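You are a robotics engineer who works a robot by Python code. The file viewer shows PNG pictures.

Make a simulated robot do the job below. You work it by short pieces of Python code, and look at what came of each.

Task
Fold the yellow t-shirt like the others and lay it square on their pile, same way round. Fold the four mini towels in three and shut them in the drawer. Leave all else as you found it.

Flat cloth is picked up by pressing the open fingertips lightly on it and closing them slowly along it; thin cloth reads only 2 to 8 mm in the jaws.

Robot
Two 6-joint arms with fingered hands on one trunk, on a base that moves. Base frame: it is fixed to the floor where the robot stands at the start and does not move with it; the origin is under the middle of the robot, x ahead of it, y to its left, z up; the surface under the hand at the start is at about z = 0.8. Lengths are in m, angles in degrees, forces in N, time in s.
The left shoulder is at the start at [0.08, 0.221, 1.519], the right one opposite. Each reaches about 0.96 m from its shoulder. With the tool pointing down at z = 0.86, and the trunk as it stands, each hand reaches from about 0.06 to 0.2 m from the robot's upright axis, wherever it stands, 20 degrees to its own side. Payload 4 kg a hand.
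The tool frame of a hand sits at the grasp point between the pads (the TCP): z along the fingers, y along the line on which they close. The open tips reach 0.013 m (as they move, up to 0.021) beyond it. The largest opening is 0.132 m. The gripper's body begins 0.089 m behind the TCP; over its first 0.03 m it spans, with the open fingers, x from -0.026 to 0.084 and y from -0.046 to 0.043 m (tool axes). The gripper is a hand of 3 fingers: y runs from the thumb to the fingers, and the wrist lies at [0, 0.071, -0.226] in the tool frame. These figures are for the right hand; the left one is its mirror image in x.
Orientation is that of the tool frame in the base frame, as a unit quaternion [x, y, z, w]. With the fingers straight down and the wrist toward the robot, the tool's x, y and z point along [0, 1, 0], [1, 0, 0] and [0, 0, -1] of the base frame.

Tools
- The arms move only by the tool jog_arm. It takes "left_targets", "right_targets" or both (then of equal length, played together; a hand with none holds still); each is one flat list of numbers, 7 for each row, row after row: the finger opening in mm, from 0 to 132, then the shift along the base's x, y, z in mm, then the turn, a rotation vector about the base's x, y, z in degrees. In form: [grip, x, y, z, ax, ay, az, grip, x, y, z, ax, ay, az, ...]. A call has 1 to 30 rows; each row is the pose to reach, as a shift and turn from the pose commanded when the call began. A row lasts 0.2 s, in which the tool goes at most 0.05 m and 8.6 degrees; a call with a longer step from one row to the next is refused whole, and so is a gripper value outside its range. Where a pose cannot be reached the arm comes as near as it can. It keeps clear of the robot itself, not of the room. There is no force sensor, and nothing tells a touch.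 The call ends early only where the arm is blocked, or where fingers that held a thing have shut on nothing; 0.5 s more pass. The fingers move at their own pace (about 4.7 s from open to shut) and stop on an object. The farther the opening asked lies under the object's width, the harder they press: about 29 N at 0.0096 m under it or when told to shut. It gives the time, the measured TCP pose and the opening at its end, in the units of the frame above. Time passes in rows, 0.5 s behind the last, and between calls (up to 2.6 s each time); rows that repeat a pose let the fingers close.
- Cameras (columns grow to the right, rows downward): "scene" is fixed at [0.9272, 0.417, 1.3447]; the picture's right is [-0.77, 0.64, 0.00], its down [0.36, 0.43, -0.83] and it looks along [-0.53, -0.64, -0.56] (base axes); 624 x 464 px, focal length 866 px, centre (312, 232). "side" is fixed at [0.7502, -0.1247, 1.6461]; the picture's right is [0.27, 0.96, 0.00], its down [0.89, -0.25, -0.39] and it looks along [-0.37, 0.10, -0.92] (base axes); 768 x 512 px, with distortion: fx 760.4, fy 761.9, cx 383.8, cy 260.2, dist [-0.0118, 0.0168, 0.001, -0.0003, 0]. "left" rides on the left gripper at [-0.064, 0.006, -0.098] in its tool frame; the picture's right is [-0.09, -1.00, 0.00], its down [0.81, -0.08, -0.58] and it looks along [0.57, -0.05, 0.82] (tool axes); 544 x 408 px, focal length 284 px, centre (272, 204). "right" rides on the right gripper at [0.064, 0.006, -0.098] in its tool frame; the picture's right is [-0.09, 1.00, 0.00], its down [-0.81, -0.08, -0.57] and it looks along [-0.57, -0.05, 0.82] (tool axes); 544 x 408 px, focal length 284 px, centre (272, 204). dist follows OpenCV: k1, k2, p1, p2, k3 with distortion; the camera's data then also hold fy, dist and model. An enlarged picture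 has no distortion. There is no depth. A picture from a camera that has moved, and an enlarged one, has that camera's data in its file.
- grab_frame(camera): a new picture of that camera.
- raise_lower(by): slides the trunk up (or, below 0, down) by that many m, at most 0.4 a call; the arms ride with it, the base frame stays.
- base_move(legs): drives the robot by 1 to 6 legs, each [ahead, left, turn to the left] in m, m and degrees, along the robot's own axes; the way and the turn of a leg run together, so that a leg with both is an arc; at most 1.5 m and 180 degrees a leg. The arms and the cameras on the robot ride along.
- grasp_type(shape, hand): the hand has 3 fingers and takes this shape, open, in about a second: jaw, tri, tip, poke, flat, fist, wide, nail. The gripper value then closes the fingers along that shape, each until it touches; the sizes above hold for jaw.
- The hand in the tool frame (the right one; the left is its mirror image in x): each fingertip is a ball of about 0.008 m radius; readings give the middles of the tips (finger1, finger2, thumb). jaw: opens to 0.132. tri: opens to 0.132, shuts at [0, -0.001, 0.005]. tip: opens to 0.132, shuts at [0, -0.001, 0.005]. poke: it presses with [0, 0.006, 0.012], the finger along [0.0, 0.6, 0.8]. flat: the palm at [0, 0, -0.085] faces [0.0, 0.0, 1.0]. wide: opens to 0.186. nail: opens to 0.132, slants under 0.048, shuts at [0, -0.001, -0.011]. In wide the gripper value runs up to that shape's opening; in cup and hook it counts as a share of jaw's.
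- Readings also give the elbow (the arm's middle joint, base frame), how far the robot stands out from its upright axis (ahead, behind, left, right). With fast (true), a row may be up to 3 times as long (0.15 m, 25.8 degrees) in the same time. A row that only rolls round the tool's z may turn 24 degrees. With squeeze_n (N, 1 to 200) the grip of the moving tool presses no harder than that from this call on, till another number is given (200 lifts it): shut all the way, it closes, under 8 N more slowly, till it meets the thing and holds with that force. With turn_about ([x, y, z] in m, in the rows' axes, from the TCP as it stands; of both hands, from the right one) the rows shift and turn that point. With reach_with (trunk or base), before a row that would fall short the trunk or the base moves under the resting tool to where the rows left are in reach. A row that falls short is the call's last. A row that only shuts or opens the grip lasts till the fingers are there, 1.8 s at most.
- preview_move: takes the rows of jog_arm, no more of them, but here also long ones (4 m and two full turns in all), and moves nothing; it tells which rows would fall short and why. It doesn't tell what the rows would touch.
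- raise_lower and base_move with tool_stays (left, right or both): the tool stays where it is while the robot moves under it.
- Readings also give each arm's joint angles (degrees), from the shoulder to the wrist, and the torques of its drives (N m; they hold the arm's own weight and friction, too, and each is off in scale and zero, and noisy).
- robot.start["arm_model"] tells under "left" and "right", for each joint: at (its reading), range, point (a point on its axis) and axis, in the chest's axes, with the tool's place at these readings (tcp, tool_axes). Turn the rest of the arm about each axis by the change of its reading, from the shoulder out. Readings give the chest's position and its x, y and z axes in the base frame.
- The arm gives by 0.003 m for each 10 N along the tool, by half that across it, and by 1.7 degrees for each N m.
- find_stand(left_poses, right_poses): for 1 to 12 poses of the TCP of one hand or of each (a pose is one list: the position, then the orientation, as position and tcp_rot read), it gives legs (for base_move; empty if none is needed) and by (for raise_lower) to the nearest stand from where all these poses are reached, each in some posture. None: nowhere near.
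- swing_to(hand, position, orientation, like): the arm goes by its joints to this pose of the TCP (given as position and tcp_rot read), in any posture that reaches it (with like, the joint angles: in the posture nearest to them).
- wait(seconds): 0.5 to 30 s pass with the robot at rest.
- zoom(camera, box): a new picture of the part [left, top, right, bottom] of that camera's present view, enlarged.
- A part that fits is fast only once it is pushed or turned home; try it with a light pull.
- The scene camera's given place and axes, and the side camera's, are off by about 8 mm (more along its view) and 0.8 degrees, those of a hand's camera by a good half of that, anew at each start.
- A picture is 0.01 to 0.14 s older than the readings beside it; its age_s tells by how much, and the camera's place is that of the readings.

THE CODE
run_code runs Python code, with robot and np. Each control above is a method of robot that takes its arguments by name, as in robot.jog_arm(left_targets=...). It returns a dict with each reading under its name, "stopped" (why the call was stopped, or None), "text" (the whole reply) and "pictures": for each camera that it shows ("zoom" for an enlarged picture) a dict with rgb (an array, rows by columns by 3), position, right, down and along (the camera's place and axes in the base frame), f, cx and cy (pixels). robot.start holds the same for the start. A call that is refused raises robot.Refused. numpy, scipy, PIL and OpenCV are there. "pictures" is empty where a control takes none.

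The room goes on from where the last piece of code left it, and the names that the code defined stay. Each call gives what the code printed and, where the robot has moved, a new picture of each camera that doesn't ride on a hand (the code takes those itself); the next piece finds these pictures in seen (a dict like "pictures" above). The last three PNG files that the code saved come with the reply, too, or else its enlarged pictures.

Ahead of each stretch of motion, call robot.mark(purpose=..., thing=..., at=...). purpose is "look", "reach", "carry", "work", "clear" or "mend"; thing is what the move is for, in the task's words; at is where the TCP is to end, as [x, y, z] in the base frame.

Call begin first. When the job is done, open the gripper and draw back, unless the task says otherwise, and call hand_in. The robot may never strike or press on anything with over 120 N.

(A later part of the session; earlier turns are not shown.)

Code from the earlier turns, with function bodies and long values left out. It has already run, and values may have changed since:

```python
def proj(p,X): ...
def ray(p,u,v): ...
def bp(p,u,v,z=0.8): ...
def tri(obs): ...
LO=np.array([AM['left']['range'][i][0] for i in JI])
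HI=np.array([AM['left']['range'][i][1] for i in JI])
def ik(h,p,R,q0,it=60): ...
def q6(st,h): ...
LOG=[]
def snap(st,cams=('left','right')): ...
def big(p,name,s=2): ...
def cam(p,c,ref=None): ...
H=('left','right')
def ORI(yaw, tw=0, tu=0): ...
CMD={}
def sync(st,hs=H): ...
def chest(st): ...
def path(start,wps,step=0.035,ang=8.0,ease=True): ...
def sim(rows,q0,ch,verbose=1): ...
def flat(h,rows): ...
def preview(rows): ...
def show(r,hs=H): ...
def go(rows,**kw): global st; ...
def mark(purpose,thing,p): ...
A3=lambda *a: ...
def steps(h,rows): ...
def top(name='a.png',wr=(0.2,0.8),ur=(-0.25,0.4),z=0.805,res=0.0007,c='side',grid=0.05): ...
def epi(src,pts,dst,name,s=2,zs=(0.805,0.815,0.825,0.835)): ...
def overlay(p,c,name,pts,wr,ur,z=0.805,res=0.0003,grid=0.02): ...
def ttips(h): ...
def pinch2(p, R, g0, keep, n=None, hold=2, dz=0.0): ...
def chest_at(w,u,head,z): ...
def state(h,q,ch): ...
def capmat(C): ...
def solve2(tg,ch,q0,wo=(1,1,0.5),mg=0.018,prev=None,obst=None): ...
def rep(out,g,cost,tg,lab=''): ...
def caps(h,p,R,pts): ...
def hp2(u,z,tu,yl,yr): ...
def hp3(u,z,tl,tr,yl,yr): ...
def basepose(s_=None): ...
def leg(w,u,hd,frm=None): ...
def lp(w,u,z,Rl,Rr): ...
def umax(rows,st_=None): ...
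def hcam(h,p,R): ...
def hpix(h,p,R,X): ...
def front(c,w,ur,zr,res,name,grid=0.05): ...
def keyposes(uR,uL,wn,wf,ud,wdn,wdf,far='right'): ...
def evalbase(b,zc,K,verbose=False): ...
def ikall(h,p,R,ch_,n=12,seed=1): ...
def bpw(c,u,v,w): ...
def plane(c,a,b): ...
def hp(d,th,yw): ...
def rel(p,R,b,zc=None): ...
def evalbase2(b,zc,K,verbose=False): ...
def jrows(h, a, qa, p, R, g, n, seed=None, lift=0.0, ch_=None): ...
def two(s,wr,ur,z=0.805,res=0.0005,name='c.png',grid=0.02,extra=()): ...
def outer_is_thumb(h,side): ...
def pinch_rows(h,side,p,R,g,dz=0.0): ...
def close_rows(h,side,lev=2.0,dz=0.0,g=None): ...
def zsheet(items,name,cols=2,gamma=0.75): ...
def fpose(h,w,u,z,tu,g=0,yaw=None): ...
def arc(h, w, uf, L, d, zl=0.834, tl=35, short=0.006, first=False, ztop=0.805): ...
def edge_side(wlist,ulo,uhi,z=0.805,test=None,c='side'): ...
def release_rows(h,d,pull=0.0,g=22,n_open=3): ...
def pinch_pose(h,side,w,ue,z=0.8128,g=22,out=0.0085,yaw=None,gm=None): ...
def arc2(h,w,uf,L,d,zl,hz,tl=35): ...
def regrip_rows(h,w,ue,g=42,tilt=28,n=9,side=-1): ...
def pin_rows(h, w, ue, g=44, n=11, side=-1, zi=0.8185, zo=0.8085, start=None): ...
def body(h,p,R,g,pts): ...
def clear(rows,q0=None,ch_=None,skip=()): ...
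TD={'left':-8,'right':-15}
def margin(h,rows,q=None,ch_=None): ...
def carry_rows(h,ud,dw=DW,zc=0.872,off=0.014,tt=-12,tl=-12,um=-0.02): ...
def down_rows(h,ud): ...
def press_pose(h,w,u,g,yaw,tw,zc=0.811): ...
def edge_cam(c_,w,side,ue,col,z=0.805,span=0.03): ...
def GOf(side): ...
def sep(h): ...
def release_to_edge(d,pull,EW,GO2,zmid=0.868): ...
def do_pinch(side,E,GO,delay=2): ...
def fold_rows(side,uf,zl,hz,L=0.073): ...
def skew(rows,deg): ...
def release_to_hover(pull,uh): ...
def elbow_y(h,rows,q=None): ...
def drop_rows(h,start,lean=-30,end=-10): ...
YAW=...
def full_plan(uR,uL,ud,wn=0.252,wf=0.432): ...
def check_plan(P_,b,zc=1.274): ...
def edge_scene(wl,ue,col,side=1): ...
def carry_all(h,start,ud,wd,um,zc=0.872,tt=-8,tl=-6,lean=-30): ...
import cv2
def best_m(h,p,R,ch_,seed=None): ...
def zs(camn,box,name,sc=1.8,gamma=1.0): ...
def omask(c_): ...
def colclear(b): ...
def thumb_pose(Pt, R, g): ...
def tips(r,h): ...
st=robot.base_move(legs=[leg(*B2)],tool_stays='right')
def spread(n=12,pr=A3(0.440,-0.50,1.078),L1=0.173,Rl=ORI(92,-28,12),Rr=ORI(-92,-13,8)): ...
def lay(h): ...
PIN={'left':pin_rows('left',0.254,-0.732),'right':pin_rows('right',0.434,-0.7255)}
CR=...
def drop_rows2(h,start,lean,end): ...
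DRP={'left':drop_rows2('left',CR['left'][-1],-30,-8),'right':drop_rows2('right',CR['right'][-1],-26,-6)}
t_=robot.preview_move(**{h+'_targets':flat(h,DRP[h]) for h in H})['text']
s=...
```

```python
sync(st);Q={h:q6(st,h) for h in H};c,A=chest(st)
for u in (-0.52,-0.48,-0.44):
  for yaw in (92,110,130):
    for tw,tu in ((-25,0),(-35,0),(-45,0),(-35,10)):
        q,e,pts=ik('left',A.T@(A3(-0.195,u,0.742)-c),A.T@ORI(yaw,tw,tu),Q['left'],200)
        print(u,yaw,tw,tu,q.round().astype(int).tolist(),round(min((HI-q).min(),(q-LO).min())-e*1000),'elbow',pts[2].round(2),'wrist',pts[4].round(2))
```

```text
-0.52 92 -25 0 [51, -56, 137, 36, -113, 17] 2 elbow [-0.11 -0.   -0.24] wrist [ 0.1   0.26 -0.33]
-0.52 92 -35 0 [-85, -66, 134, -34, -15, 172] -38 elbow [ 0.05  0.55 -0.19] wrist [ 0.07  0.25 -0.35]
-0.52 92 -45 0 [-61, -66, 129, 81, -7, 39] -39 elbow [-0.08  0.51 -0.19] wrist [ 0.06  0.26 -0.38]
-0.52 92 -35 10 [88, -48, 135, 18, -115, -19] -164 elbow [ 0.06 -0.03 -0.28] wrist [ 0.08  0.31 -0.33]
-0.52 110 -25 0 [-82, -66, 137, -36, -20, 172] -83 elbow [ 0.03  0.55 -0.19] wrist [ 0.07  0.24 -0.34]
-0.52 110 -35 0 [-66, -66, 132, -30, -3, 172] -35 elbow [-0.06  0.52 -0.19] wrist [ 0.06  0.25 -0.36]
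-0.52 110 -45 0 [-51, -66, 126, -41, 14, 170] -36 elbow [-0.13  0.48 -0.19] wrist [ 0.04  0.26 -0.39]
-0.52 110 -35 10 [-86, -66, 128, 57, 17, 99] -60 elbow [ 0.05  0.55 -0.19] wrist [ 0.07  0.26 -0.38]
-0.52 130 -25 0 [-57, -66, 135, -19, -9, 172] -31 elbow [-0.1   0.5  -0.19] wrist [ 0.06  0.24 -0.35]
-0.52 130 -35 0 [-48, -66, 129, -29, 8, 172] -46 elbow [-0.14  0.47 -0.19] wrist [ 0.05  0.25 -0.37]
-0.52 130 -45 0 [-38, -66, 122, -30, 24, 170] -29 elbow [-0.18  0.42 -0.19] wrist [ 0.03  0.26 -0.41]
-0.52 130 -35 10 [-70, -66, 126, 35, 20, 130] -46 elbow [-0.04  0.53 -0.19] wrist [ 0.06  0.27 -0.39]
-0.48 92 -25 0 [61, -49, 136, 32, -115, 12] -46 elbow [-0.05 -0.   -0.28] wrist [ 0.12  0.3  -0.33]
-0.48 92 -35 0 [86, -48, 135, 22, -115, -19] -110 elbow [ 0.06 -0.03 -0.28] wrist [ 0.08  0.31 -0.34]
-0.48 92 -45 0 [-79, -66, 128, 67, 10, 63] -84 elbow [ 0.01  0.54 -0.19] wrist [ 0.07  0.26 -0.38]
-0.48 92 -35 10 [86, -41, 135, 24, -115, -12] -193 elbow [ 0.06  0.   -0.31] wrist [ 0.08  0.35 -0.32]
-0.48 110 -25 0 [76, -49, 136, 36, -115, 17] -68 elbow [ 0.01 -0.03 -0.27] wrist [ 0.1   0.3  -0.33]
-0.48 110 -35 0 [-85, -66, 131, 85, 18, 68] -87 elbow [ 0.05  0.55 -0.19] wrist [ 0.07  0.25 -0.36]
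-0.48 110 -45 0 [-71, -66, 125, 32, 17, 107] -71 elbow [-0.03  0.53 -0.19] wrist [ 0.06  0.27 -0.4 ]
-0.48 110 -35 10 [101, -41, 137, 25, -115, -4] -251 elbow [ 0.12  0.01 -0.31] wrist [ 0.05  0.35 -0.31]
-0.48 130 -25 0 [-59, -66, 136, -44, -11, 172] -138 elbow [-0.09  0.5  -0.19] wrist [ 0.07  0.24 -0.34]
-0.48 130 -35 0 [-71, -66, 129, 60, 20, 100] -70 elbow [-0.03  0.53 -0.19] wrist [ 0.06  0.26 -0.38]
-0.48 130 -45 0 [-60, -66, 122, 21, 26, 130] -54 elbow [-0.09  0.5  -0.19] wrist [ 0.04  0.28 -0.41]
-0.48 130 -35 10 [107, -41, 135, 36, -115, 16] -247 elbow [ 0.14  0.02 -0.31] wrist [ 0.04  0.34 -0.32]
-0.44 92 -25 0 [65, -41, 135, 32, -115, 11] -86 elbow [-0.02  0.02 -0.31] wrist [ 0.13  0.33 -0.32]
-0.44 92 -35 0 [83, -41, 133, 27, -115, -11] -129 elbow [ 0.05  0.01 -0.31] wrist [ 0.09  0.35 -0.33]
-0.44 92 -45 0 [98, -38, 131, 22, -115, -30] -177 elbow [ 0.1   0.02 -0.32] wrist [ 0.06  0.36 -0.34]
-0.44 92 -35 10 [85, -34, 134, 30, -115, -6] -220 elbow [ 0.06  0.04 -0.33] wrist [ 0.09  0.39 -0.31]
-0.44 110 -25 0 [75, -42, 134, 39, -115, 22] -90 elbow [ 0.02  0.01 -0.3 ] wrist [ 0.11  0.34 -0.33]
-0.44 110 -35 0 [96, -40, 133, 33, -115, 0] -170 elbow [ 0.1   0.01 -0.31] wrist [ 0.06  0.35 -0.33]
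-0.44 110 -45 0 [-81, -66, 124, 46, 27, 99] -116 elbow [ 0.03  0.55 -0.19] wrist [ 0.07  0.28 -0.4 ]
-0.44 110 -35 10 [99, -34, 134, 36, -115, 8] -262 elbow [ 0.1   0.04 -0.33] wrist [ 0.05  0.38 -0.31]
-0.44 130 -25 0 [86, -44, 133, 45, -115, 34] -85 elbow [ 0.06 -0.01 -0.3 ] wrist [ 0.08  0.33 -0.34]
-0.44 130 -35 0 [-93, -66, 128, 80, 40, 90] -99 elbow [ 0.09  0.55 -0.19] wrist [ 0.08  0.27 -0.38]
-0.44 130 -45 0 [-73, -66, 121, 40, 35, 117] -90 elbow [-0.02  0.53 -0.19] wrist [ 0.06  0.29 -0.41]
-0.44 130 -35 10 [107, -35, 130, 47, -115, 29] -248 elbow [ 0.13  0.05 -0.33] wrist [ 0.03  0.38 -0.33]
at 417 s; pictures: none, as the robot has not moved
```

```python
for u in (-0.58,-0.62,-0.66):
  for yaw in (80,92,110):
    for tw,tu in ((-10,0),(-18,0),(-26,0),(-18,-10)):
        rows=path(CMD['left'],[(A3(-0.16,(u-0.689)/2,0.815),ORI((92+yaw)/2,(tw-8)/2,(tu-8)/2),10,5),(A3(-0.203,u,0.78),ORI(yaw,tw,tu),0,4),(A3(-0.20,u,0.745),ORI(yaw,tw,tu),0,3)])
        q=Q['left'];dqm=0
        for p,R,g in rows:
            qn,e,pts=ik('left',A.T@(p-c),A.T@R,q,200);dqm=max(dqm,abs(qn-q).max());q=qn
        print(u,yaw,tw,tu,q.round().astype(int).tolist(),margin('left',rows),'dq',round(dqm),'elbow',pts[2].round(2),'wrist',pts[4].round(2))
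```

```text
-0.58 80 -10 0 [-32, -49, 140, 38, -82, 87] -16.0 dq 11 elbow [-0.14  0.36 -0.27] wrist [ 0.15  0.18 -0.3 ]
-0.58 80 -18 0 [-40, -55, 140, 37, -67, 84] -21.8 dq 12 elbow [-0.14  0.4  -0.25] wrist [ 0.12  0.19 -0.31]
-0.58 80 -26 0 [-62, -59, 139, 26, -44, 100] -23.2 dq 8 elbow [-0.07  0.49 -0.22] wrist [ 0.09  0.2  -0.32]
-0.58 80 -18 -10 [-70, -51, 141, 13, -62, 121] -19.1 dq 6 elbow [-0.02  0.47 -0.27] wrist [ 0.1   0.15 -0.3 ]
-0.58 92 -10 0 [-34, -52, 140, 38, -71, 96] -19.4 dq 10 elbow [-0.15  0.38 -0.26] wrist [ 0.13  0.18 -0.31]
-0.58 92 -18 0 [-45, -57, 140, 36, -53, 97] -22.7 dq 10 elbow [-0.13  0.43 -0.24] wrist [ 0.1   0.19 -0.32]
-0.58 92 -26 0 [-90, -61, 138, -12, -31, 160] -22.4 dq 29 elbow [ 0.07  0.53 -0.22] wrist [ 0.08  0.2  -0.33]
-0.58 92 -18 -10 [-79, -53, 141, 2, -53, 144] -19.5 dq 6 elbow [ 0.02  0.49 -0.26] wrist [ 0.09  0.16 -0.31]
-0.58 110 -10 0 [-45, -56, 140, 31, -51, 120] -22.3 dq 7 elbow [-0.13  0.43 -0.24] wrist [ 0.11  0.19 -0.31]
-0.58 110 -18 0 [-75, -59, 139, -2, -31, 161] -23.0 dq 16 elbow [-0.    0.51 -0.22] wrist [ 0.08  0.2  -0.32]
-0.58 110 -26 0 [-107, -58, 140, -45, -57, 172] -165.7 dq 22 elbow [ 0.16  0.5  -0.23] wrist [ 0.06  0.18 -0.31]
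-0.58 110 -18 -10 [-97, -53, 140, -25, -53, 172] -69.3 dq 9 elbow [ 0.11  0.49 -0.26] wrist [ 0.07  0.16 -0.31]
-0.62 80 -10 0 [-56, -46, 139, 32, -70, 107] -5.1 dq 5 elbow [-0.06  0.42 -0.29] wrist [ 0.13  0.14 -0.3 ]
-0.62 80 -18 0 [-69, -50, 140, 23, -55, 116] -9.8 dq 6 elbow [-0.02  0.47 -0.27] wrist [ 0.1   0.15 -0.31]
-0.62 80 -26 0 [-91, -53, 138, -1, -43, 143] -10.6 dq 8 elbow [ 0.08  0.5  -0.26] wrist [ 0.07  0.16 -0.32]
-0.62 80 -18 -10 [-84, -44, 139, 6, -65, 137] -2.6 dq 4 elbow [ 0.05  0.45 -0.29] wrist [ 0.09  0.11 -0.3 ]
-0.62 92 -10 0 [-61, -48, 140, 27, -59, 122] -8.0 dq 5 elbow [-0.05  0.44 -0.28] wrist [ 0.12  0.15 -0.31]
-0.62 92 -18 0 [-78, -52, 139, 10, -44, 139] -10.6 dq 7 elbow [ 0.02  0.49 -0.26] wrist [ 0.09  0.16 -0.32]
-0.62 92 -26 0 [-103, -53, 137, -24, -42, 172] -27.6 dq 13 elbow [ 0.14  0.49 -0.25] wrist [ 0.06  0.17 -0.33]
-0.62 92 -18 -10 [-90, -46, 139, -6, -59, 158] -2.9 dq 5 elbow [ 0.08  0.46 -0.29] wrist [ 0.07  0.12 -0.31]
-0.62 110 -10 0 [-74, -51, 140, 6, -45, 158] -9.8 dq 7 elbow [ 0.    0.48 -0.27] wrist [ 0.1   0.15 -0.31]
-0.62 110 -18 0 [-96, -52, 139, -25, -43, 172] -80.4 dq 11 elbow [ 0.1   0.49 -0.26] wrist [ 0.07  0.16 -0.32]
-0.62 110 -26 0 [-107, -51, 138, -43, -58, 172] -149.7 dq 15 elbow [ 0.15  0.48 -0.27] wrist [ 0.05  0.15 -0.32]
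-0.62 110 -18 -10 [-102, -45, 138, -27, -61, 172] -75.5 dq 10 elbow [ 0.13  0.45 -0.29] wrist [ 0.05  0.12 -0.31]
-0.66 80 -10 0 [-70, -41, 138, 25, -66, 123] 1.2 dq 4 elbow [ 0.    0.43 -0.31] wrist [ 0.12  0.1  -0.3 ]
-0.66 80 -18 0 [-83, -44, 138, 12, -55, 133] 0.4 dq 6 elbow [ 0.05  0.45 -0.3 ] wrist [ 0.09  0.11 -0.31]
-0.66 80 -26 0 [-98, -46, 137, -8, -49, 152] 0.3 dq 7 elbow [ 0.11  0.46 -0.29] wrist [ 0.06  0.12 -0.32]
-0.66 80 -18 -10 [-91, -37, 137, 2, -69, 145] 1.7 dq 5 elbow [ 0.08  0.42 -0.32] wrist [ 0.07  0.08 -0.3 ]
-0.66 92 -10 0 [-76, -43, 138, 16, -57, 140] 0.7 dq 5 elbow [ 0.02  0.44 -0.3 ] wrist [ 0.1   0.11 -0.31]
-0.66 92 -18 0 [-90, -45, 137, -1, -48, 156] 0.3 dq 6 elbow [ 0.07  0.46 -0.29] wrist [ 0.08  0.12 -0.32]
-0.66 92 -26 0 [-106, -46, 136, -25, -48, 172] -24.9 dq 10 elbow [ 0.14  0.46 -0.29] wrist [ 0.05  0.13 -0.33]
-0.66 92 -18 -10 [-96, -38, 136, -9, -64, 163] 1.5 dq 6 elbow [ 0.1   0.42 -0.32] wrist [ 0.06  0.08 -0.31]
-0.66 110 -10 0 [-86, -44, 138, -5, -50, 172] -14.1 dq 7 elbow [ 0.06  0.45 -0.3 ] wrist [ 0.08  0.11 -0.31]
-0.66 110 -18 0 [-102, -44, 137, -27, -51, 172] -89.6 dq 10 elbow [ 0.12  0.45 -0.29] wrist [ 0.05  0.12 -0.32]
-0.66 110 -26 0 [-107, -44, 136, -42, -60, 172] -135.5 dq 12 elbow [ 0.14  0.44 -0.3 ] wrist [ 0.04  0.11 -0.32]
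-0.66 110 -18 -10 [-105, -38, 135, -27, -66, 172] -74.1 dq 8 elbow [ 0.13  0.41 -0.32] wrist [ 0.04  0.08 -0.31]
at 417 s; pictures: none, as the robot has not moved
```

```python
def shut_plan(dl,dr,u=-0.53):
    # dl, dr: start poses of the hands
    app=path(dl,[(A3(-0.235,(dl[0][1]+u)/2,0.80),ORI(92,-22,-4),18,3),(A3(-0.222,u-0.012,0.755),ORI(92,-34,0),4,3),(A3(-0.197,u,0.738),ORI(92,-40,0),0,3)])
    push=path(app[-1],[(A3(-0.178,u,0.737),ORI(92,-41,0),0,2),(A3(-0.12,u,0.735),ORI(92,-45,0),0,3),(A3(0.09,u,0.733),ORI(92,-55,0),0,9),(A3(0.155,u,0.732),ORI(92,-58,0),0,4)])
    rr=path(dr,[(A3(-0.07,-0.84,0.875),ORI(-92,-22,0),33,7)])
    return app,push,rr
for B4 in [(-0.47,-0.70,19.6),(-0.49,-0.68,19.6),(-0.47,-0.66,19.6)]:
    ch4=chest_at(*B4,1.274);ch4=(ch4[0]+(c-chest_at(*basepose(),1.274)[0]),ch4[1])
    mv=lambda k:(ch4[0]+ch4[1]@A.T@(k[0]-c),ch4[1]@A.T@k[1],k[2])
    app,push,rr=shut_plan(mv(CMD['left']),mv(CMD['right']))
    print(B4,mv(CMD['left'])[0].round(3),mv(CMD['right'])[0].round(3),margin('left',app+push,Q['left'],ch4),margin('right',rr,Q['right'],ch4))
    sim({'left':app+push,'right':rr},Q,ch4,4)
```

```text
(-0.47, -0.7, 19.6) [-0.229 -0.666  0.823] [-0.05  -0.666  0.823] 5.7 -28.4
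 0 l [-54, -19, 139, 20, -90, 127] e0 dq6 elb[-0.55, -0.42, 0.91] wr[-0.28, -0.6, 1.04] | r [-7, -19, 138, 33, -83, 119] e0 dq4 elb[-0.4, -0.92, 0.91] wr[-0.12, -0.78, 1.04] | gap 0.054 cam/box
 4 l [-29, -40, 136, 38, -65, 84] e0 dq15 elb[-0.68, -0.43, 0.96] wr[-0.34, -0.49, 0.96] | r [14, -26, 147, 40, -95, 103] e3 dq6 elb[-0.45, -0.9, 0.92] wr[-0.14, -0.87, 1.07] | gap 0.219 cam/palm
 8 l [-16, -40, 127, 51, -61, 58] e0 dq3 elb[-0.68, -0.48, 0.96] wr[-0.34, -0.46, 0.91] | r [28, -27, 147, 44, -103, 94] e28 dq0 elb[-0.46, -0.86, 0.92] wr[-0.15, -0.91, 1.06] | gap 0.291 cam/palm
12 l [-17, -32, 122, 51, -59, 57] e0 dq3 elb[-0.64, -0.48, 0.94] wr[-0.3, -0.46, 0.9] | r [28, -27, 147, 44, -103, 94] e28 dq0 elb[-0.46, -0.86, 0.92] wr[-0.15, -0.91, 1.06] | gap 0.277 palm/palm
16 l [-18, -20, 111, 52, -57, 56] e0 dq3 elb[-0.56, -0.47, 0.91] wr[-0.22, -0.46, 0.88] | r [28, -27, 147, 44, -103, 94] e28 dq0 elb[-0.46, -0.86, 0.92] wr[-0.15, -0.91, 1.06] | gap 0.253 palm/fing
20 l [-18, -6, 97, 55, -53, 51] e0 dq4 elb[-0.48, -0.47, 0.9] wr[-0.13, -0.46, 0.87] | r [28, -27, 147, 44, -103, 94] e28 dq0 elb[-0.46, -0.86, 0.92] wr[-0.15, -0.91, 1.06] | gap 0.249 palm/fing
24 l [-18, 5, 83, 60, -49, 44] e0 dq3 elb[-0.41, -0.47, 0.9] wr[-0.06, -0.46, 0.86] | r [28, -27, 147, 44, -103, 94] e28 dq0 elb[-0.46, -0.86, 0.92] wr[-0.15, -0.91, 1.06] | gap 0.266 palm/fing
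26 l [-18, 9, 77, 62, -48, 40] e0 dq3 elb[-0.38, -0.47, 0.91] wr[-0.04, -0.46, 0.85] | r [28, -27, 147, 44, -103, 94] e28 dq0 elb[-0.46, -0.86, 0.92] wr[-0.15, -0.91, 1.06] | gap 0.277 palm/fing
(-0.49, -0.68, 19.6) [-0.249 -0.646  0.823] [-0.07  -0.646  0.823] 7.9 -6.4
 0 l [-53, -18, 138, 21, -90, 127] e0 dq7 elb[-0.56, -0.41, 0.91] wr[-0.3, -0.58, 1.04] | r [-6, -19, 137, 33, -83, 119] e0 dq5 elb[-0.42, -0.9, 0.91] wr[-0.13, -0.76, 1.04] | gap 0.049 cam/box
 4 l [-34, -36, 135, 34, -64, 90] e0 dq12 elb[-0.68, -0.4, 0.95] wr[-0.34, -0.49, 0.96] | r [19, -23, 146, 42, -98, 101] e0 dq7 elb[-0.46, -0.87, 0.91] wr[-0.15, -0.86, 1.07] | gap 0.212 cam/palm
 8 l [-24, -36, 126, 47, -56, 66] e0 dq3 elb[-0.68, -0.43, 0.95] wr[-0.34, -0.46, 0.91] | r [33, -22, 147, 47, -107, 92] e6 dq0 elb[-0.45, -0.84, 0.91] wr[-0.15, -0.91, 1.08] | gap 0.264 palm/upper
12 l [-23, -29, 120, 48, -55, 63] e0 dq3 elb[-0.64, -0.44, 0.93] wr[-0.3, -0.46, 0.9] | r [33, -22, 147, 47, -107, 92] e6 dq0 elb[-0.45, -0.84, 0.91] wr[-0.15, -0.91, 1.08] | gap 0.277 palm/palm
16 l [-22, -17, 109, 50, -54, 60] e0 dq3 elb[-0.56, -0.45, 0.9] wr[-0.22, -0.46, 0.88] | r [33, -22, 147, 47, -107, 92] e6 dq0 elb[-0.45, -0.84, 0.91] wr[-0.15, -0.91, 1.08] | gap 0.253 palm/fing
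20 l [-21, -3, 94, 54, -51, 53] e0 dq4 elb[-0.48, -0.45, 0.9] wr[-0.13, -0.46, 0.87] | r [33, -22, 147, 47, -107, 92] e6 dq0 elb[-0.45, -0.84, 0.91] wr[-0.15, -0.91, 1.08] | gap 0.249 palm/fing
24 l [-21, 8, 79, 59, -47, 45] e0 dq4 elb[-0.4, -0.45, 0.91] wr[-0.06, -0.46, 0.86] | r [33, -22, 147, 47, -107, 92] e6 dq0 elb[-0.45, -0.84, 0.91] wr[-0.15, -0.91, 1.08] | gap 0.266 palm/fing
26 l [-21, 12, 72, 62, -45, 40] e0 dq4 elb[-0.37, -0.45, 0.92] wr[-0.04, -0.46, 0.85] | r [33, -22, 147, 47, -107, 92] e6 dq0 elb[-0.45, -0.84, 0.91] wr[-0.15, -0.91, 1.08] | gap 0.277 palm/fing
(-0.47, -0.66, 19.6) [-0.229 -0.626  0.823] [-0.05  -0.626  0.823] 6.7 -17.9
 0 l [-55, -19, 138, 20, -89, 128] e0 dq6 elb[-0.54, -0.38, 0.91] wr[-0.28, -0.56, 1.04] | r [-5, -19, 138, 33, -83, 118] e0 dq5 elb[-0.4, -0.88, 0.91] wr[-0.12, -0.75, 1.04] | gap 0.053 cam/box
 4 l [-43, -38, 136, 29, -58, 98] e0 dq10 elb[-0.66, -0.35, 0.96] wr[-0.34, -0.49, 0.96] | r [23, -26, 147, 44, -100, 98] e4 dq8 elb[-0.45, -0.84, 0.92] wr[-0.14, -0.86, 1.07] | gap 0.212 cam/palm
 8 l [-33, -39, 127, 43, -48, 73] e0 dq4 elb[-0.67, -0.38, 0.96] wr[-0.34, -0.46, 0.91] | r [41, -25, 147, 50, -111, 87] e18 dq0 elb[-0.44, -0.8, 0.92] wr[-0.15, -0.91, 1.07] | gap 0.228 palm/upper
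12 l [-30, -32, 122, 45, -49, 68] e0 dq3 elb[-0.64, -0.4, 0.94] wr[-0.3, -0.46, 0.9] | r [41, -25, 147, 50, -111, 87] e18 dq0 elb[-0.44, -0.8, 0.92] wr[-0.15, -0.91, 1.07] | gap 0.254 wrist/upper
16 l [-27, -19, 111, 48, -50, 63] e0 dq3 elb[-0.56, -0.42, 0.91] wr[-0.22, -0.46, 0.88] | r [41, -25, 147, 50, -111, 87] e18 dq0 elb[-0.44, -0.8, 0.92] wr[-0.15, -0.91, 1.07] | gap 0.253 palm/fing
20 l [-25, -6, 97, 52, -48, 56] e0 dq4 elb[-0.47, -0.43, 0.9] wr[-0.13, -0.46, 0.87] | r [41, -25, 147, 50, -111, 87] e18 dq0 elb[-0.44, -0.8, 0.92] wr[-0.15, -0.91, 1.07] | gap 0.249 palm/fing
24 l [-24, 5, 83, 57, -45, 48] e0 dq3 elb[-0.4, -0.43, 0.9] wr[-0.06, -0.46, 0.86] | r [41, -25, 147, 50, -111, 87] e18 dq0 elb[-0.44, -0.8, 0.92] wr[-0.15, -0.91, 1.07] | gap 0.258 upper/upper
26 l [-24, 9, 77, 60, -43, 43] e0 dq3 elb[-0.38, -0.44, 0.91] wr[-0.04, -0.46, 0.85] | r [41, -25, 147, 50, -111, 87] e18 dq0 elb[-0.44, -0.8, 0.92] wr[-0.15, -0.91, 1.07] | gap 0.260 upper/upper
at 417 s; pictures: none, as the robot has not moved
```

```python
B4=(-0.478,-0.70,19.6)
mark('reach','drawer',A3(-0.197,-0.53,0.738))
st=robot.base_move(legs=[leg(*B4)]);print(st['stopped'],basepose());sync(st);Q={h:q6(st,h) for h in H}
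app,push,_=shut_plan(CMD['left'],CMD['right'])
rr=path(CMD['right'],[(A3(-0.02,-0.79,0.865),ORI(-92,-22,0),33,7)])
print(CMD['left'][0],margin('left',app+push),margin('right',rr),steps('left',app),min(elbow_y('left',app+push)),elbow_y('right',rr));clear({'left':app,'right':rr})
t_=robot.preview_move(left_targets=flat('left',app+push),right_targets=flat('right',rr+[rr[-1]]*(len(app+push)-len(rr))))['text'];print(t_)
s=snap(st);big(s['left'],'l.png',1.5)
```

```text
None (np.float64(-0.48082625190103984), np.float64(-0.7010556436423558), 19.6)
[-0.23976293 -0.6659989   0.8229    ] 6.6 4.9 (np.float64(0.028), np.float64(4.9)) 0.187 [np.float64(-0.229), np.float64(-0.225), np.float64(-0.221), np.float64(-0.216), np.float64(-0.212), np.float64(-0.207), np.float64(-0.204)]
left {'front': (0.005, 'f1a', 8), 'fwall': (0.023, 'f1a', 8)}
right {}
every row is in reach
left fingertips at the last pose, as now bent (base frame): [[-0.006, -0.532, 0.739], [-0.018, -0.529, 0.718], [-0.028, -0.577, 0.731]]
right fingertips at the last pose, as now bent (base frame): [[-0.269, -0.769, 0.864], [-0.291, -0.762, 0.855], [-0.262, -0.718, 0.861]]
at 419 s; pictures: scene, side, l.png
```

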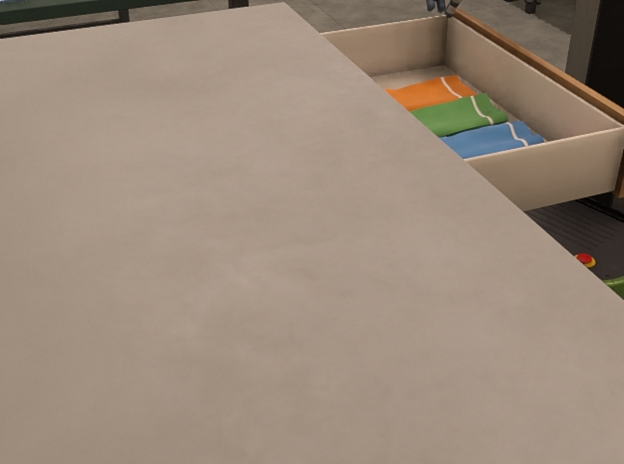

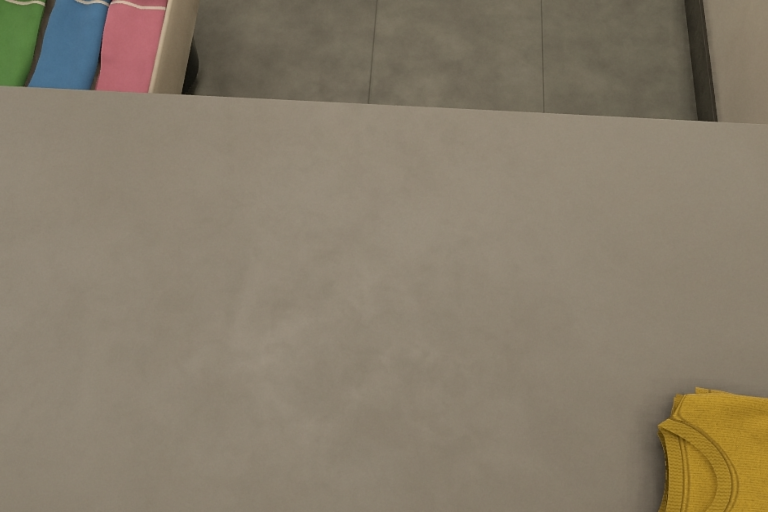

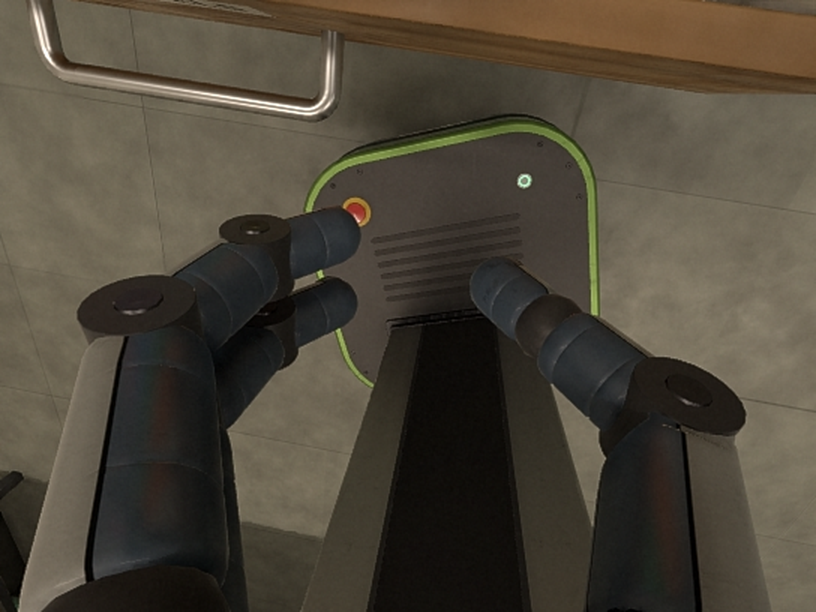

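```python
u=-0.53
push=path(app[-1],[(A3(-0.180,u,0.737),ORI(92,-41,0),0,2),(A3(-0.125,u,0.735),ORI(92,-45,0),0,3),(A3(0.09,u,0.733),ORI(92,-55,0),0,9),(A3(0.152,u,0.732),ORI(92,-58,0),0,4),(A3(0.168,u,0.732),ORI(92,-58,0),0,3)])
mark('reach','drawer',app[-1][0]);go({'left':app,'right':rr})
if not st['stopped']:
    print(CMD['left'][0]);mark('work','drawer',push[-1][0]);go({'left':push})
print(tips(st,'left').round(4))
s=snap(st);big(s['left'],'l.png',2);big(s['right'],'r.png',1.5)
```

```text
t 421.4 stopped None
left [-0.1969 -0.5293  0.7374] d [ 0.1  0.7 -0.6] dR [ 0.2 -0.2  0.1] gap 0.0 q [-16, -39, 127, 50, -61, 58] tq [0.67, -1.66, 8.16, 0.58, 0.54, -0.3]
   tips [[-0.0124, 0.0035, 0.0035], [0.0127, 0.003, 0.0036], [-0.0001, -0.0008, 0.0006]] z [0.7427 0.7264 0.737 ]
right [-0.0197 -0.7903  0.8644] d [ 0.3 -0.3 -0.6] dR [-0.1 -0.2 -0.1] gap 0.0328 q [14, -17, 143, 38, -96, 104] tq [0.37, 0.55, 3.54, 0.34, 0.69, -0.08]
   tips [[0.0113, 0.0241, 0.0048], [-0.0123, 0.0251, 0.0054], [-0.0005, -0.0259, 0.0042]] z [0.8639 0.8545 0.8606]
[-0.197 -0.53   0.738]
t 426.3 stopped None
left [ 0.1619 -0.5293  0.73  ] d [-6.1  0.7 -2. ] dR [-0.2  0.2  0.1] gap 0.0 q [-19, 12, 74, 63, -47, 39] tq [-0.69, 22.82, 10.92, 1.05, 1.61, -0.97]
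   tips [[-0.0124, 0.0035, 0.0035], [0.0114, 0.0056, 0.0056], [-0.0004, -0.0052, 0.0027]] z [0.7385 0.7172 0.7291]
[[ 0.1714 -0.5253  0.7385]
 [ 0.1605 -0.5241  0.7172]
 [ 0.1645 -0.5344  0.7291]]
at 426 s; pictures: scene, side, l.png, r.png
```

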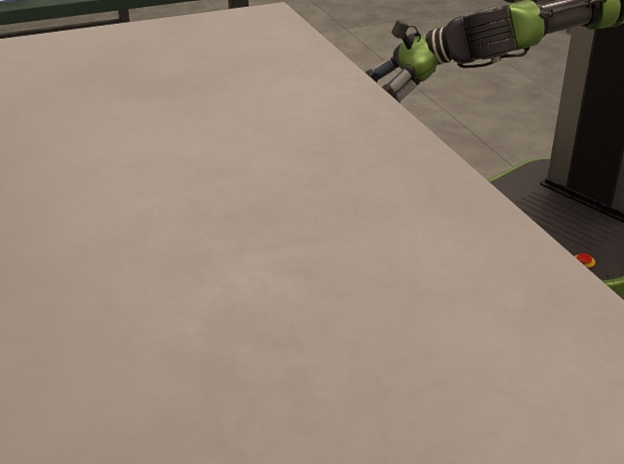

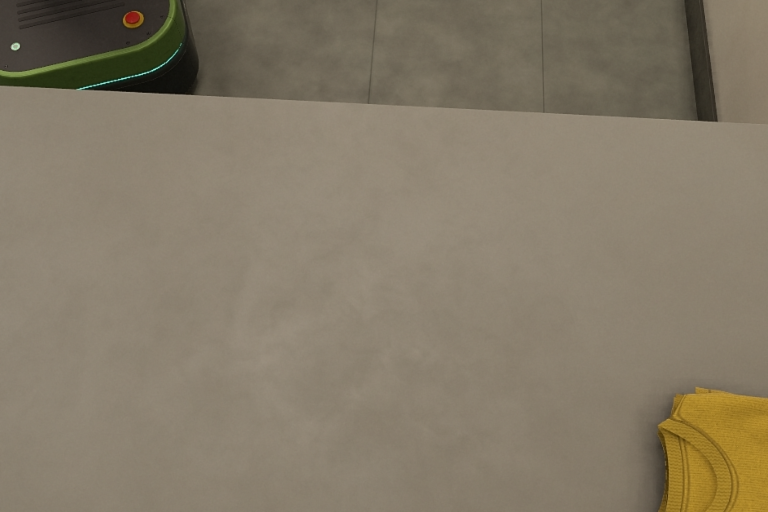

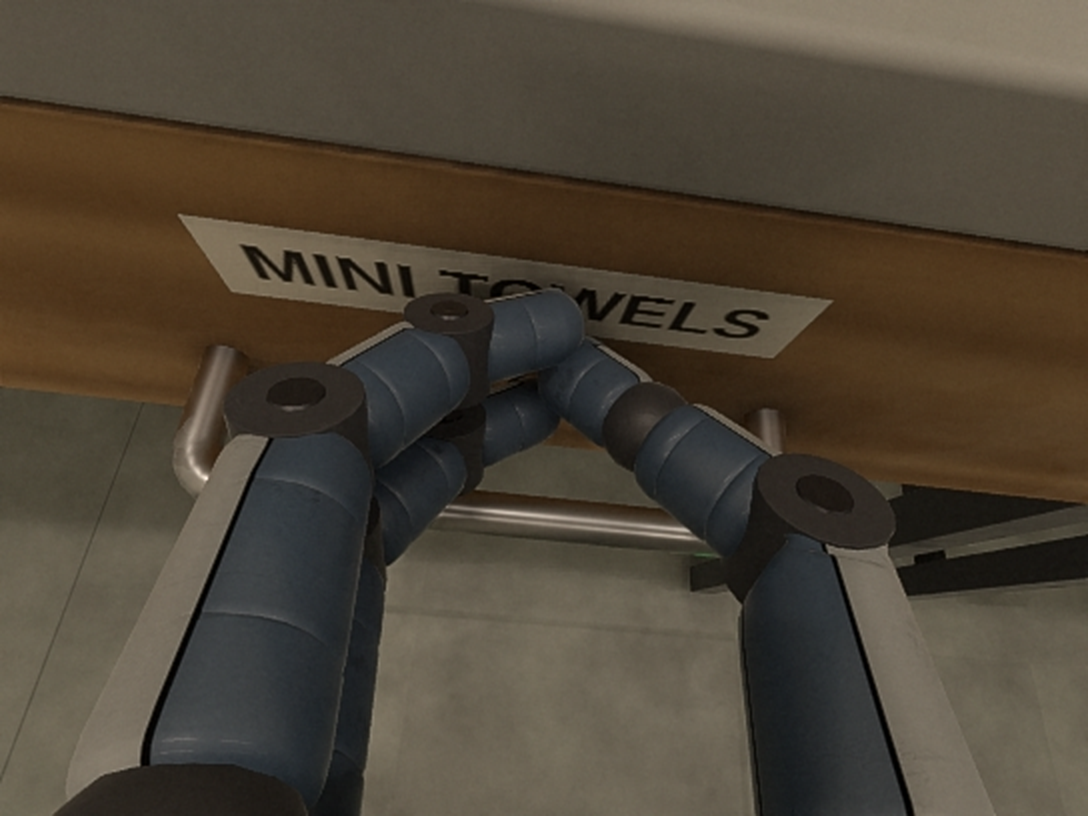

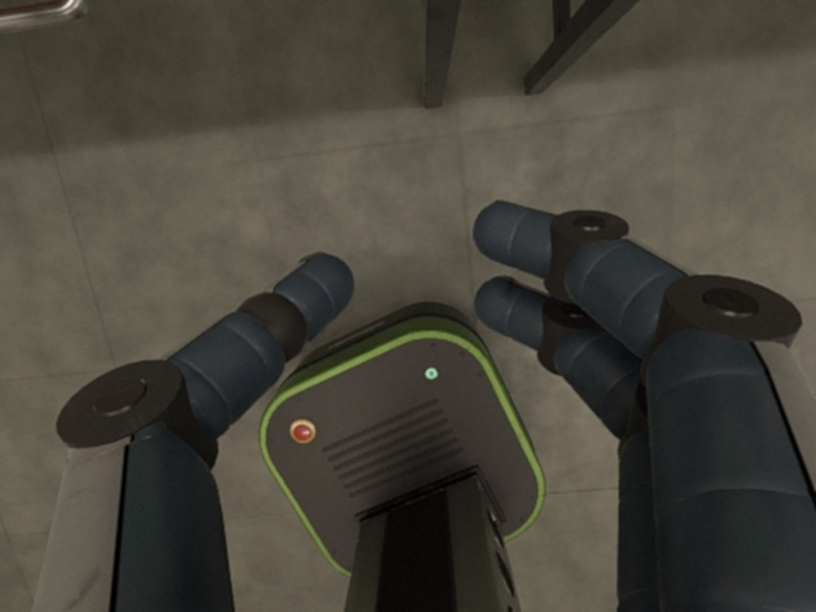

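```python
big(LOG[40]['right'],'a.png',2);big(LOG[41]['right'],'b.png',2)
CD1=cam(s['left'],'left');D1=s
Z8=zs('left',[60,40,220,160],'z1.png',2,0.7)
print(np.round(CD1['position'],3))
```

```text
[ 0.109 -0.519  0.84 ]
at 426 s; pictures: a.png, b.png, z1.png
```

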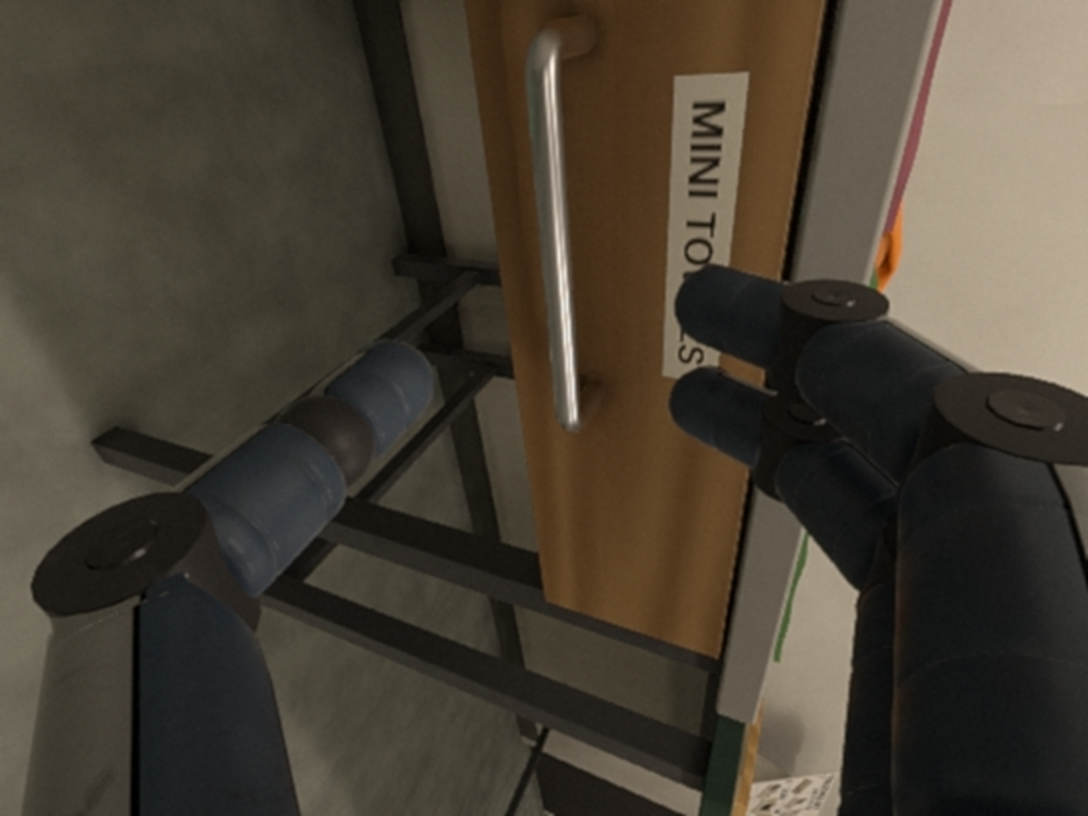

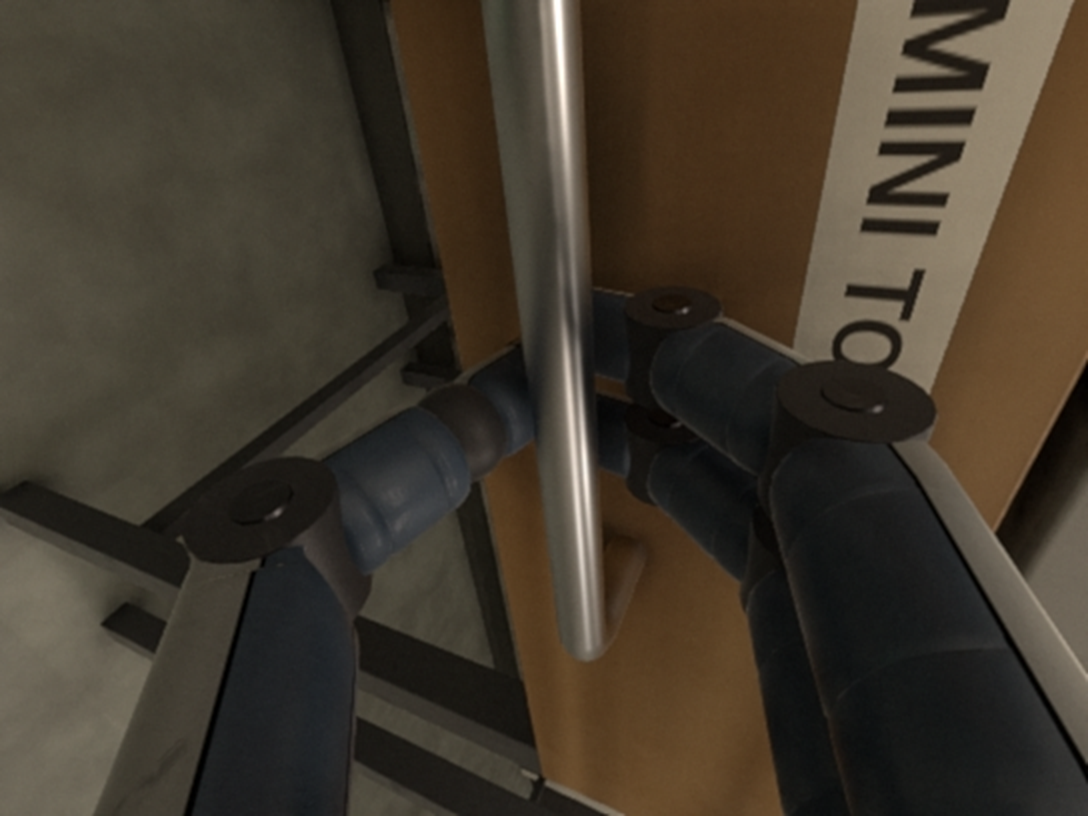

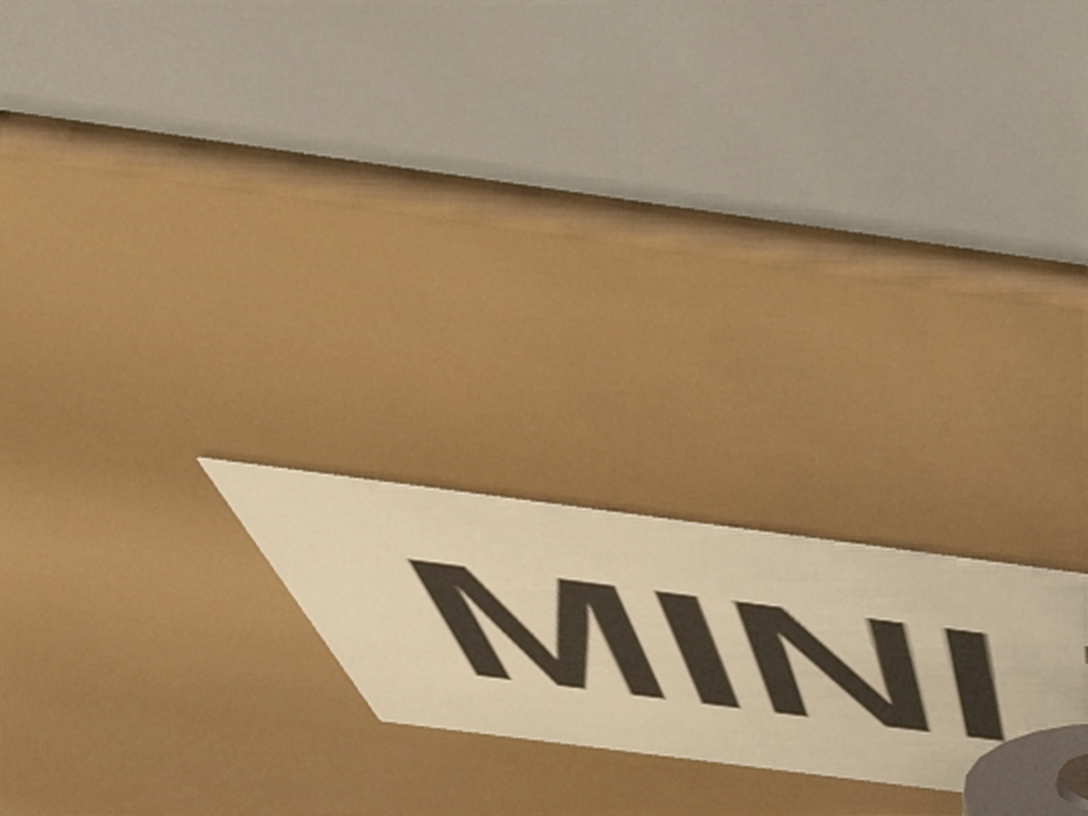

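```python
c40=cam(LOG[40]['right'],'right');c41=cam(LOG[41]['right'],'right');CZ8=cam(Z8,'left',ref=D1['left'])
for n,a,b,cc in [('I top',(717.5,195.5),(938,228),(966,631)),('I foot',(690,196),(861,225.5),(981,739)),('I1 top',(722,149),(974,116.5),(675,595))]:
    X,e=tri([(c40,a[0]/2,a[1]/2),(c41,b[0]/2,b[1]/2)]);print(n,X.round(4),e,'now',bp(CZ8,cc[0]/2,cc[1]/2,X[2]).round(4))
# same check on the table's lower front edge, to cancel the cameras' offsets
def onw(c_,x,y,w):
    d=ray(c_,x/2,y/2);o=np.asarray(c_['position']);return o+d*(w-o[0])/d[0]
print('table lower edge then',onw(c40,836,0,0.178).round(4),onw(c40,792,278,0.178).round(4),'now',onw(CZ8,0,110,0.178).round(4),onw(CZ8,1086,264,0.178).round(4))
print('panel top then',onw(c40,824,0,0.182).round(4),'now',onw(CZ8,0,135,0.182).round(4))
```

```text
I top [ 0.1826 -0.4948  0.7406] [array([ 0.1, -0.3]), array([-0.2,  0.8])] now [ 0.1791 -0.4959  0.7406]
I foot [ 0.1857 -0.4961  0.7292] [array([ 0.1, -0.4]), array([-0.3,  1. ])] now [ 0.1788 -0.4956  0.7292]
I1 top [ 0.1824 -0.4777  0.7408] [array([ 0. , -0.2]), array([-0. ,  0.6])] now [ 0.1789 -0.4788  0.7408]
table lower edge then [ 0.178  -0.4342  0.7717] [ 0.178  -0.5248  0.7731] now [ 0.178  -0.4577  0.7716] [ 0.178  -0.5051  0.7716]
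panel top then [ 0.182  -0.4341  0.7681] now [ 0.182  -0.4532  0.7661]
at 426 s; pictures: none, as the robot has not moved
```

```python
p,R,_=CMD['left'];rows=[(p+[0.002,0,0],R,0),(p+[0.0045,0,0],R,0)]
mark('work','drawer',rows[-1][0]);go({'left':rows});print(tips(st,'left').round(4))
s=snap(st);Z9=zs('left',[60,40,220,160],'z1.png',2,0.7);CZ9=cam(Z9,'left',ref=s['left'])
g8=cv2.cvtColor(Z8['rgb'],cv2.COLOR_RGB2GRAY);g9=cv2.cvtColor(Z9['rgb'],cv2.COLOR_RGB2GRAY)
pts=np.array([[966,631],[981,739],[675,595],[412,560]],np.float32)/2
p9,ok_,_=cv2.calcOpticalFlowPyrLK(g8,g9,pts.reshape(-1,1,2),None,winSize=(31,31),maxLevel=3);p9=p9.reshape(-1,2)
for a,b,z in zip(pts,p9,(0.7406,0.7292,0.7408,0.7407)):print(bp(CZ8,*a,z).round(4),bp(CZ9,*b,z).round(4))
```

```text
t 427.1 stopped None
left [ 0.1639 -0.5287  0.7297] d [-8.6  1.3 -2.3] dR [-0.   0.3  0.1] gap 0.0 q [-18, 12, 73, 63, -47, 39] tq [-0.88, 25.42, 11.54, 1.21, 2.04, -1.25]
   tips [[-0.0124, 0.0028, 0.0013], [0.0114, 0.0056, 0.0056], [-0.0004, -0.0052, 0.0027]] z [0.7394 0.7169 0.7288]
[[ 0.1716 -0.5254  0.7394]
 [ 0.1625 -0.5235  0.7169]
 [ 0.1665 -0.5339  0.7288]]
[ 0.1791 -0.4959  0.7406] [ 0.1809 -0.4959  0.7406]
[ 0.1788 -0.4956  0.7292] [ 0.1807 -0.4955  0.7292]
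[ 0.1789 -0.4788  0.7408] [ 0.1807 -0.4788  0.7408]
[ 0.179  -0.4635  0.7407] [ 0.1808 -0.4635  0.7407]
at 427 s; pictures: scene, side, z1.png
```

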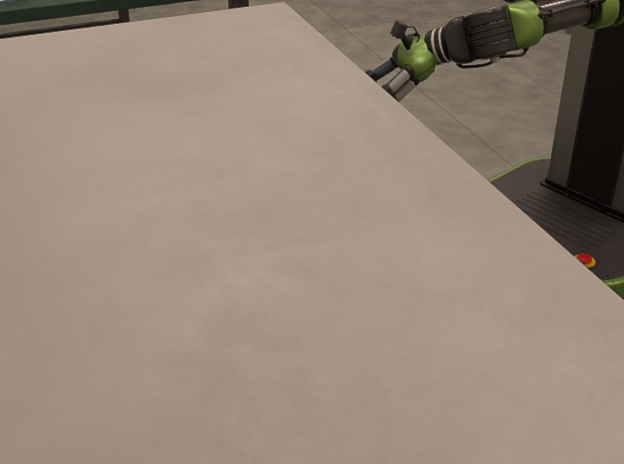

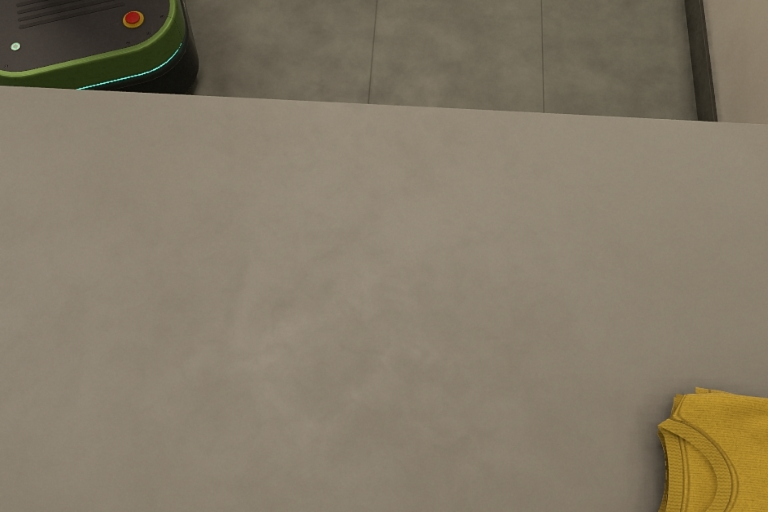

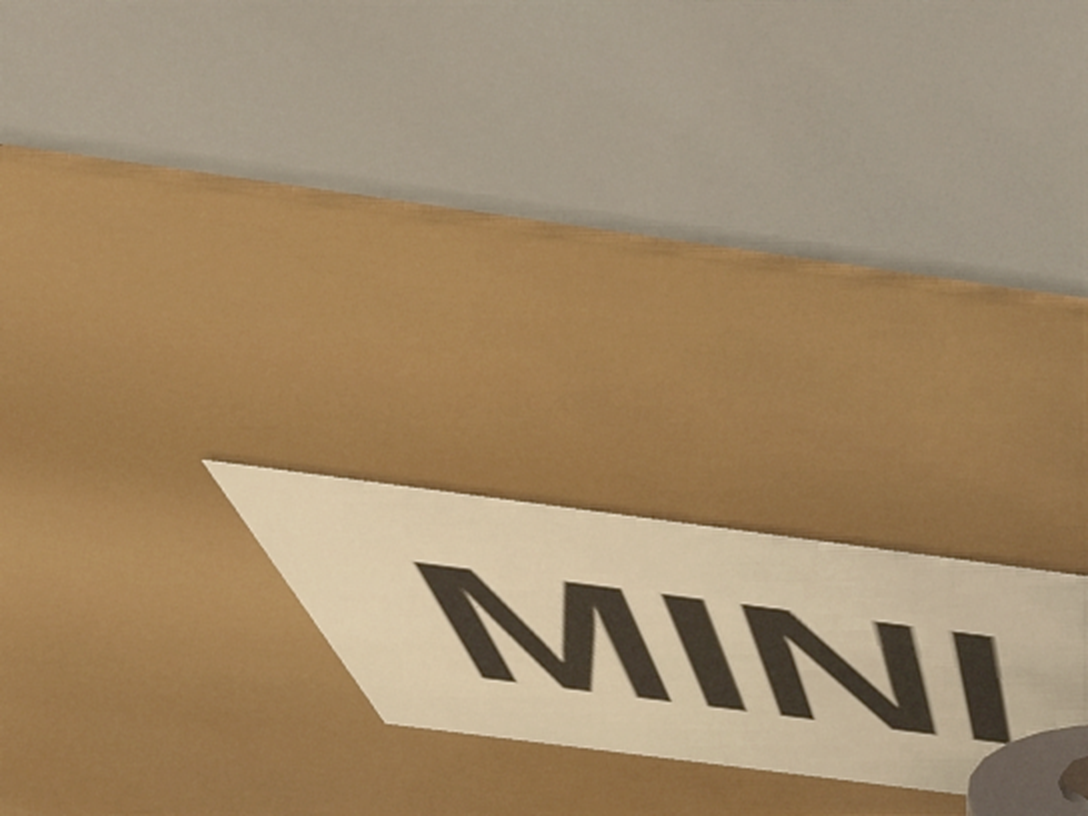

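```python
p,R,_=CMD['left']
rows=path(CMD['left'],[(p+[-0.022,0,0.004],R,0,2),(p+[-0.08,0.005,0.04],ORI(92,-56,0),24,4),(A3(0.0,-0.515,0.84),ORI(92,-52,0),50,5)])
print(margin('left',rows),steps('left',rows))
mark('clear','drawer',rows[-1][0]);go({'left':rows})
s=snap(st);big(s['left'],'l.png',2);CD2=cam(s['left'],'left')
uv=proj(CD2,A3(0.182,-0.495,0.7406));print(uv)
Z10=zs('left',[int(uv[0]-70),max(0,int(uv[1]-55)),int(uv[0]+90),max(0,int(uv[1]-55))+120],'z1.png',2,0.7);CZ10=cam(Z10,'left',ref=s['left'])
print(proj(CZ10,np.array([[0.1809,-0.4959,0.7406],[0.1807,-0.4955,0.7292],[0.1808,-0.4635,0.7407]]))*2)
Z11=zs('side',[560,330,768,512],'z2.png',1.3,1.0)
```

```text
27.6 (np.float64(0.026), np.float64(0.8))
t 429.8 stopped None
left [ 8.000e-04 -5.152e-01  8.398e-01] d [ 0.8 -0.2 -0.2] dR [ 0.   0.2 -0.1] gap 0.0497 q [-15, -11, 120, 48, -68, 66] tq [0.66, 6.12, 8.79, 0.45, 0.66, -0.17]
   tips [[-0.0123, 0.0318, 0.0053], [0.0118, 0.0322, 0.0045], [-0.0002, -0.0342, 0.0041]] z [0.8453 0.8269 0.8383]
[258.14279366  41.90928424]
[[482.68552406 292.40796506]
 [475.32406614 358.16554288]
 [247.58199531 257.14443646]]
at 430 s; pictures: scene, side, l.png, z1.png, z2.png
```

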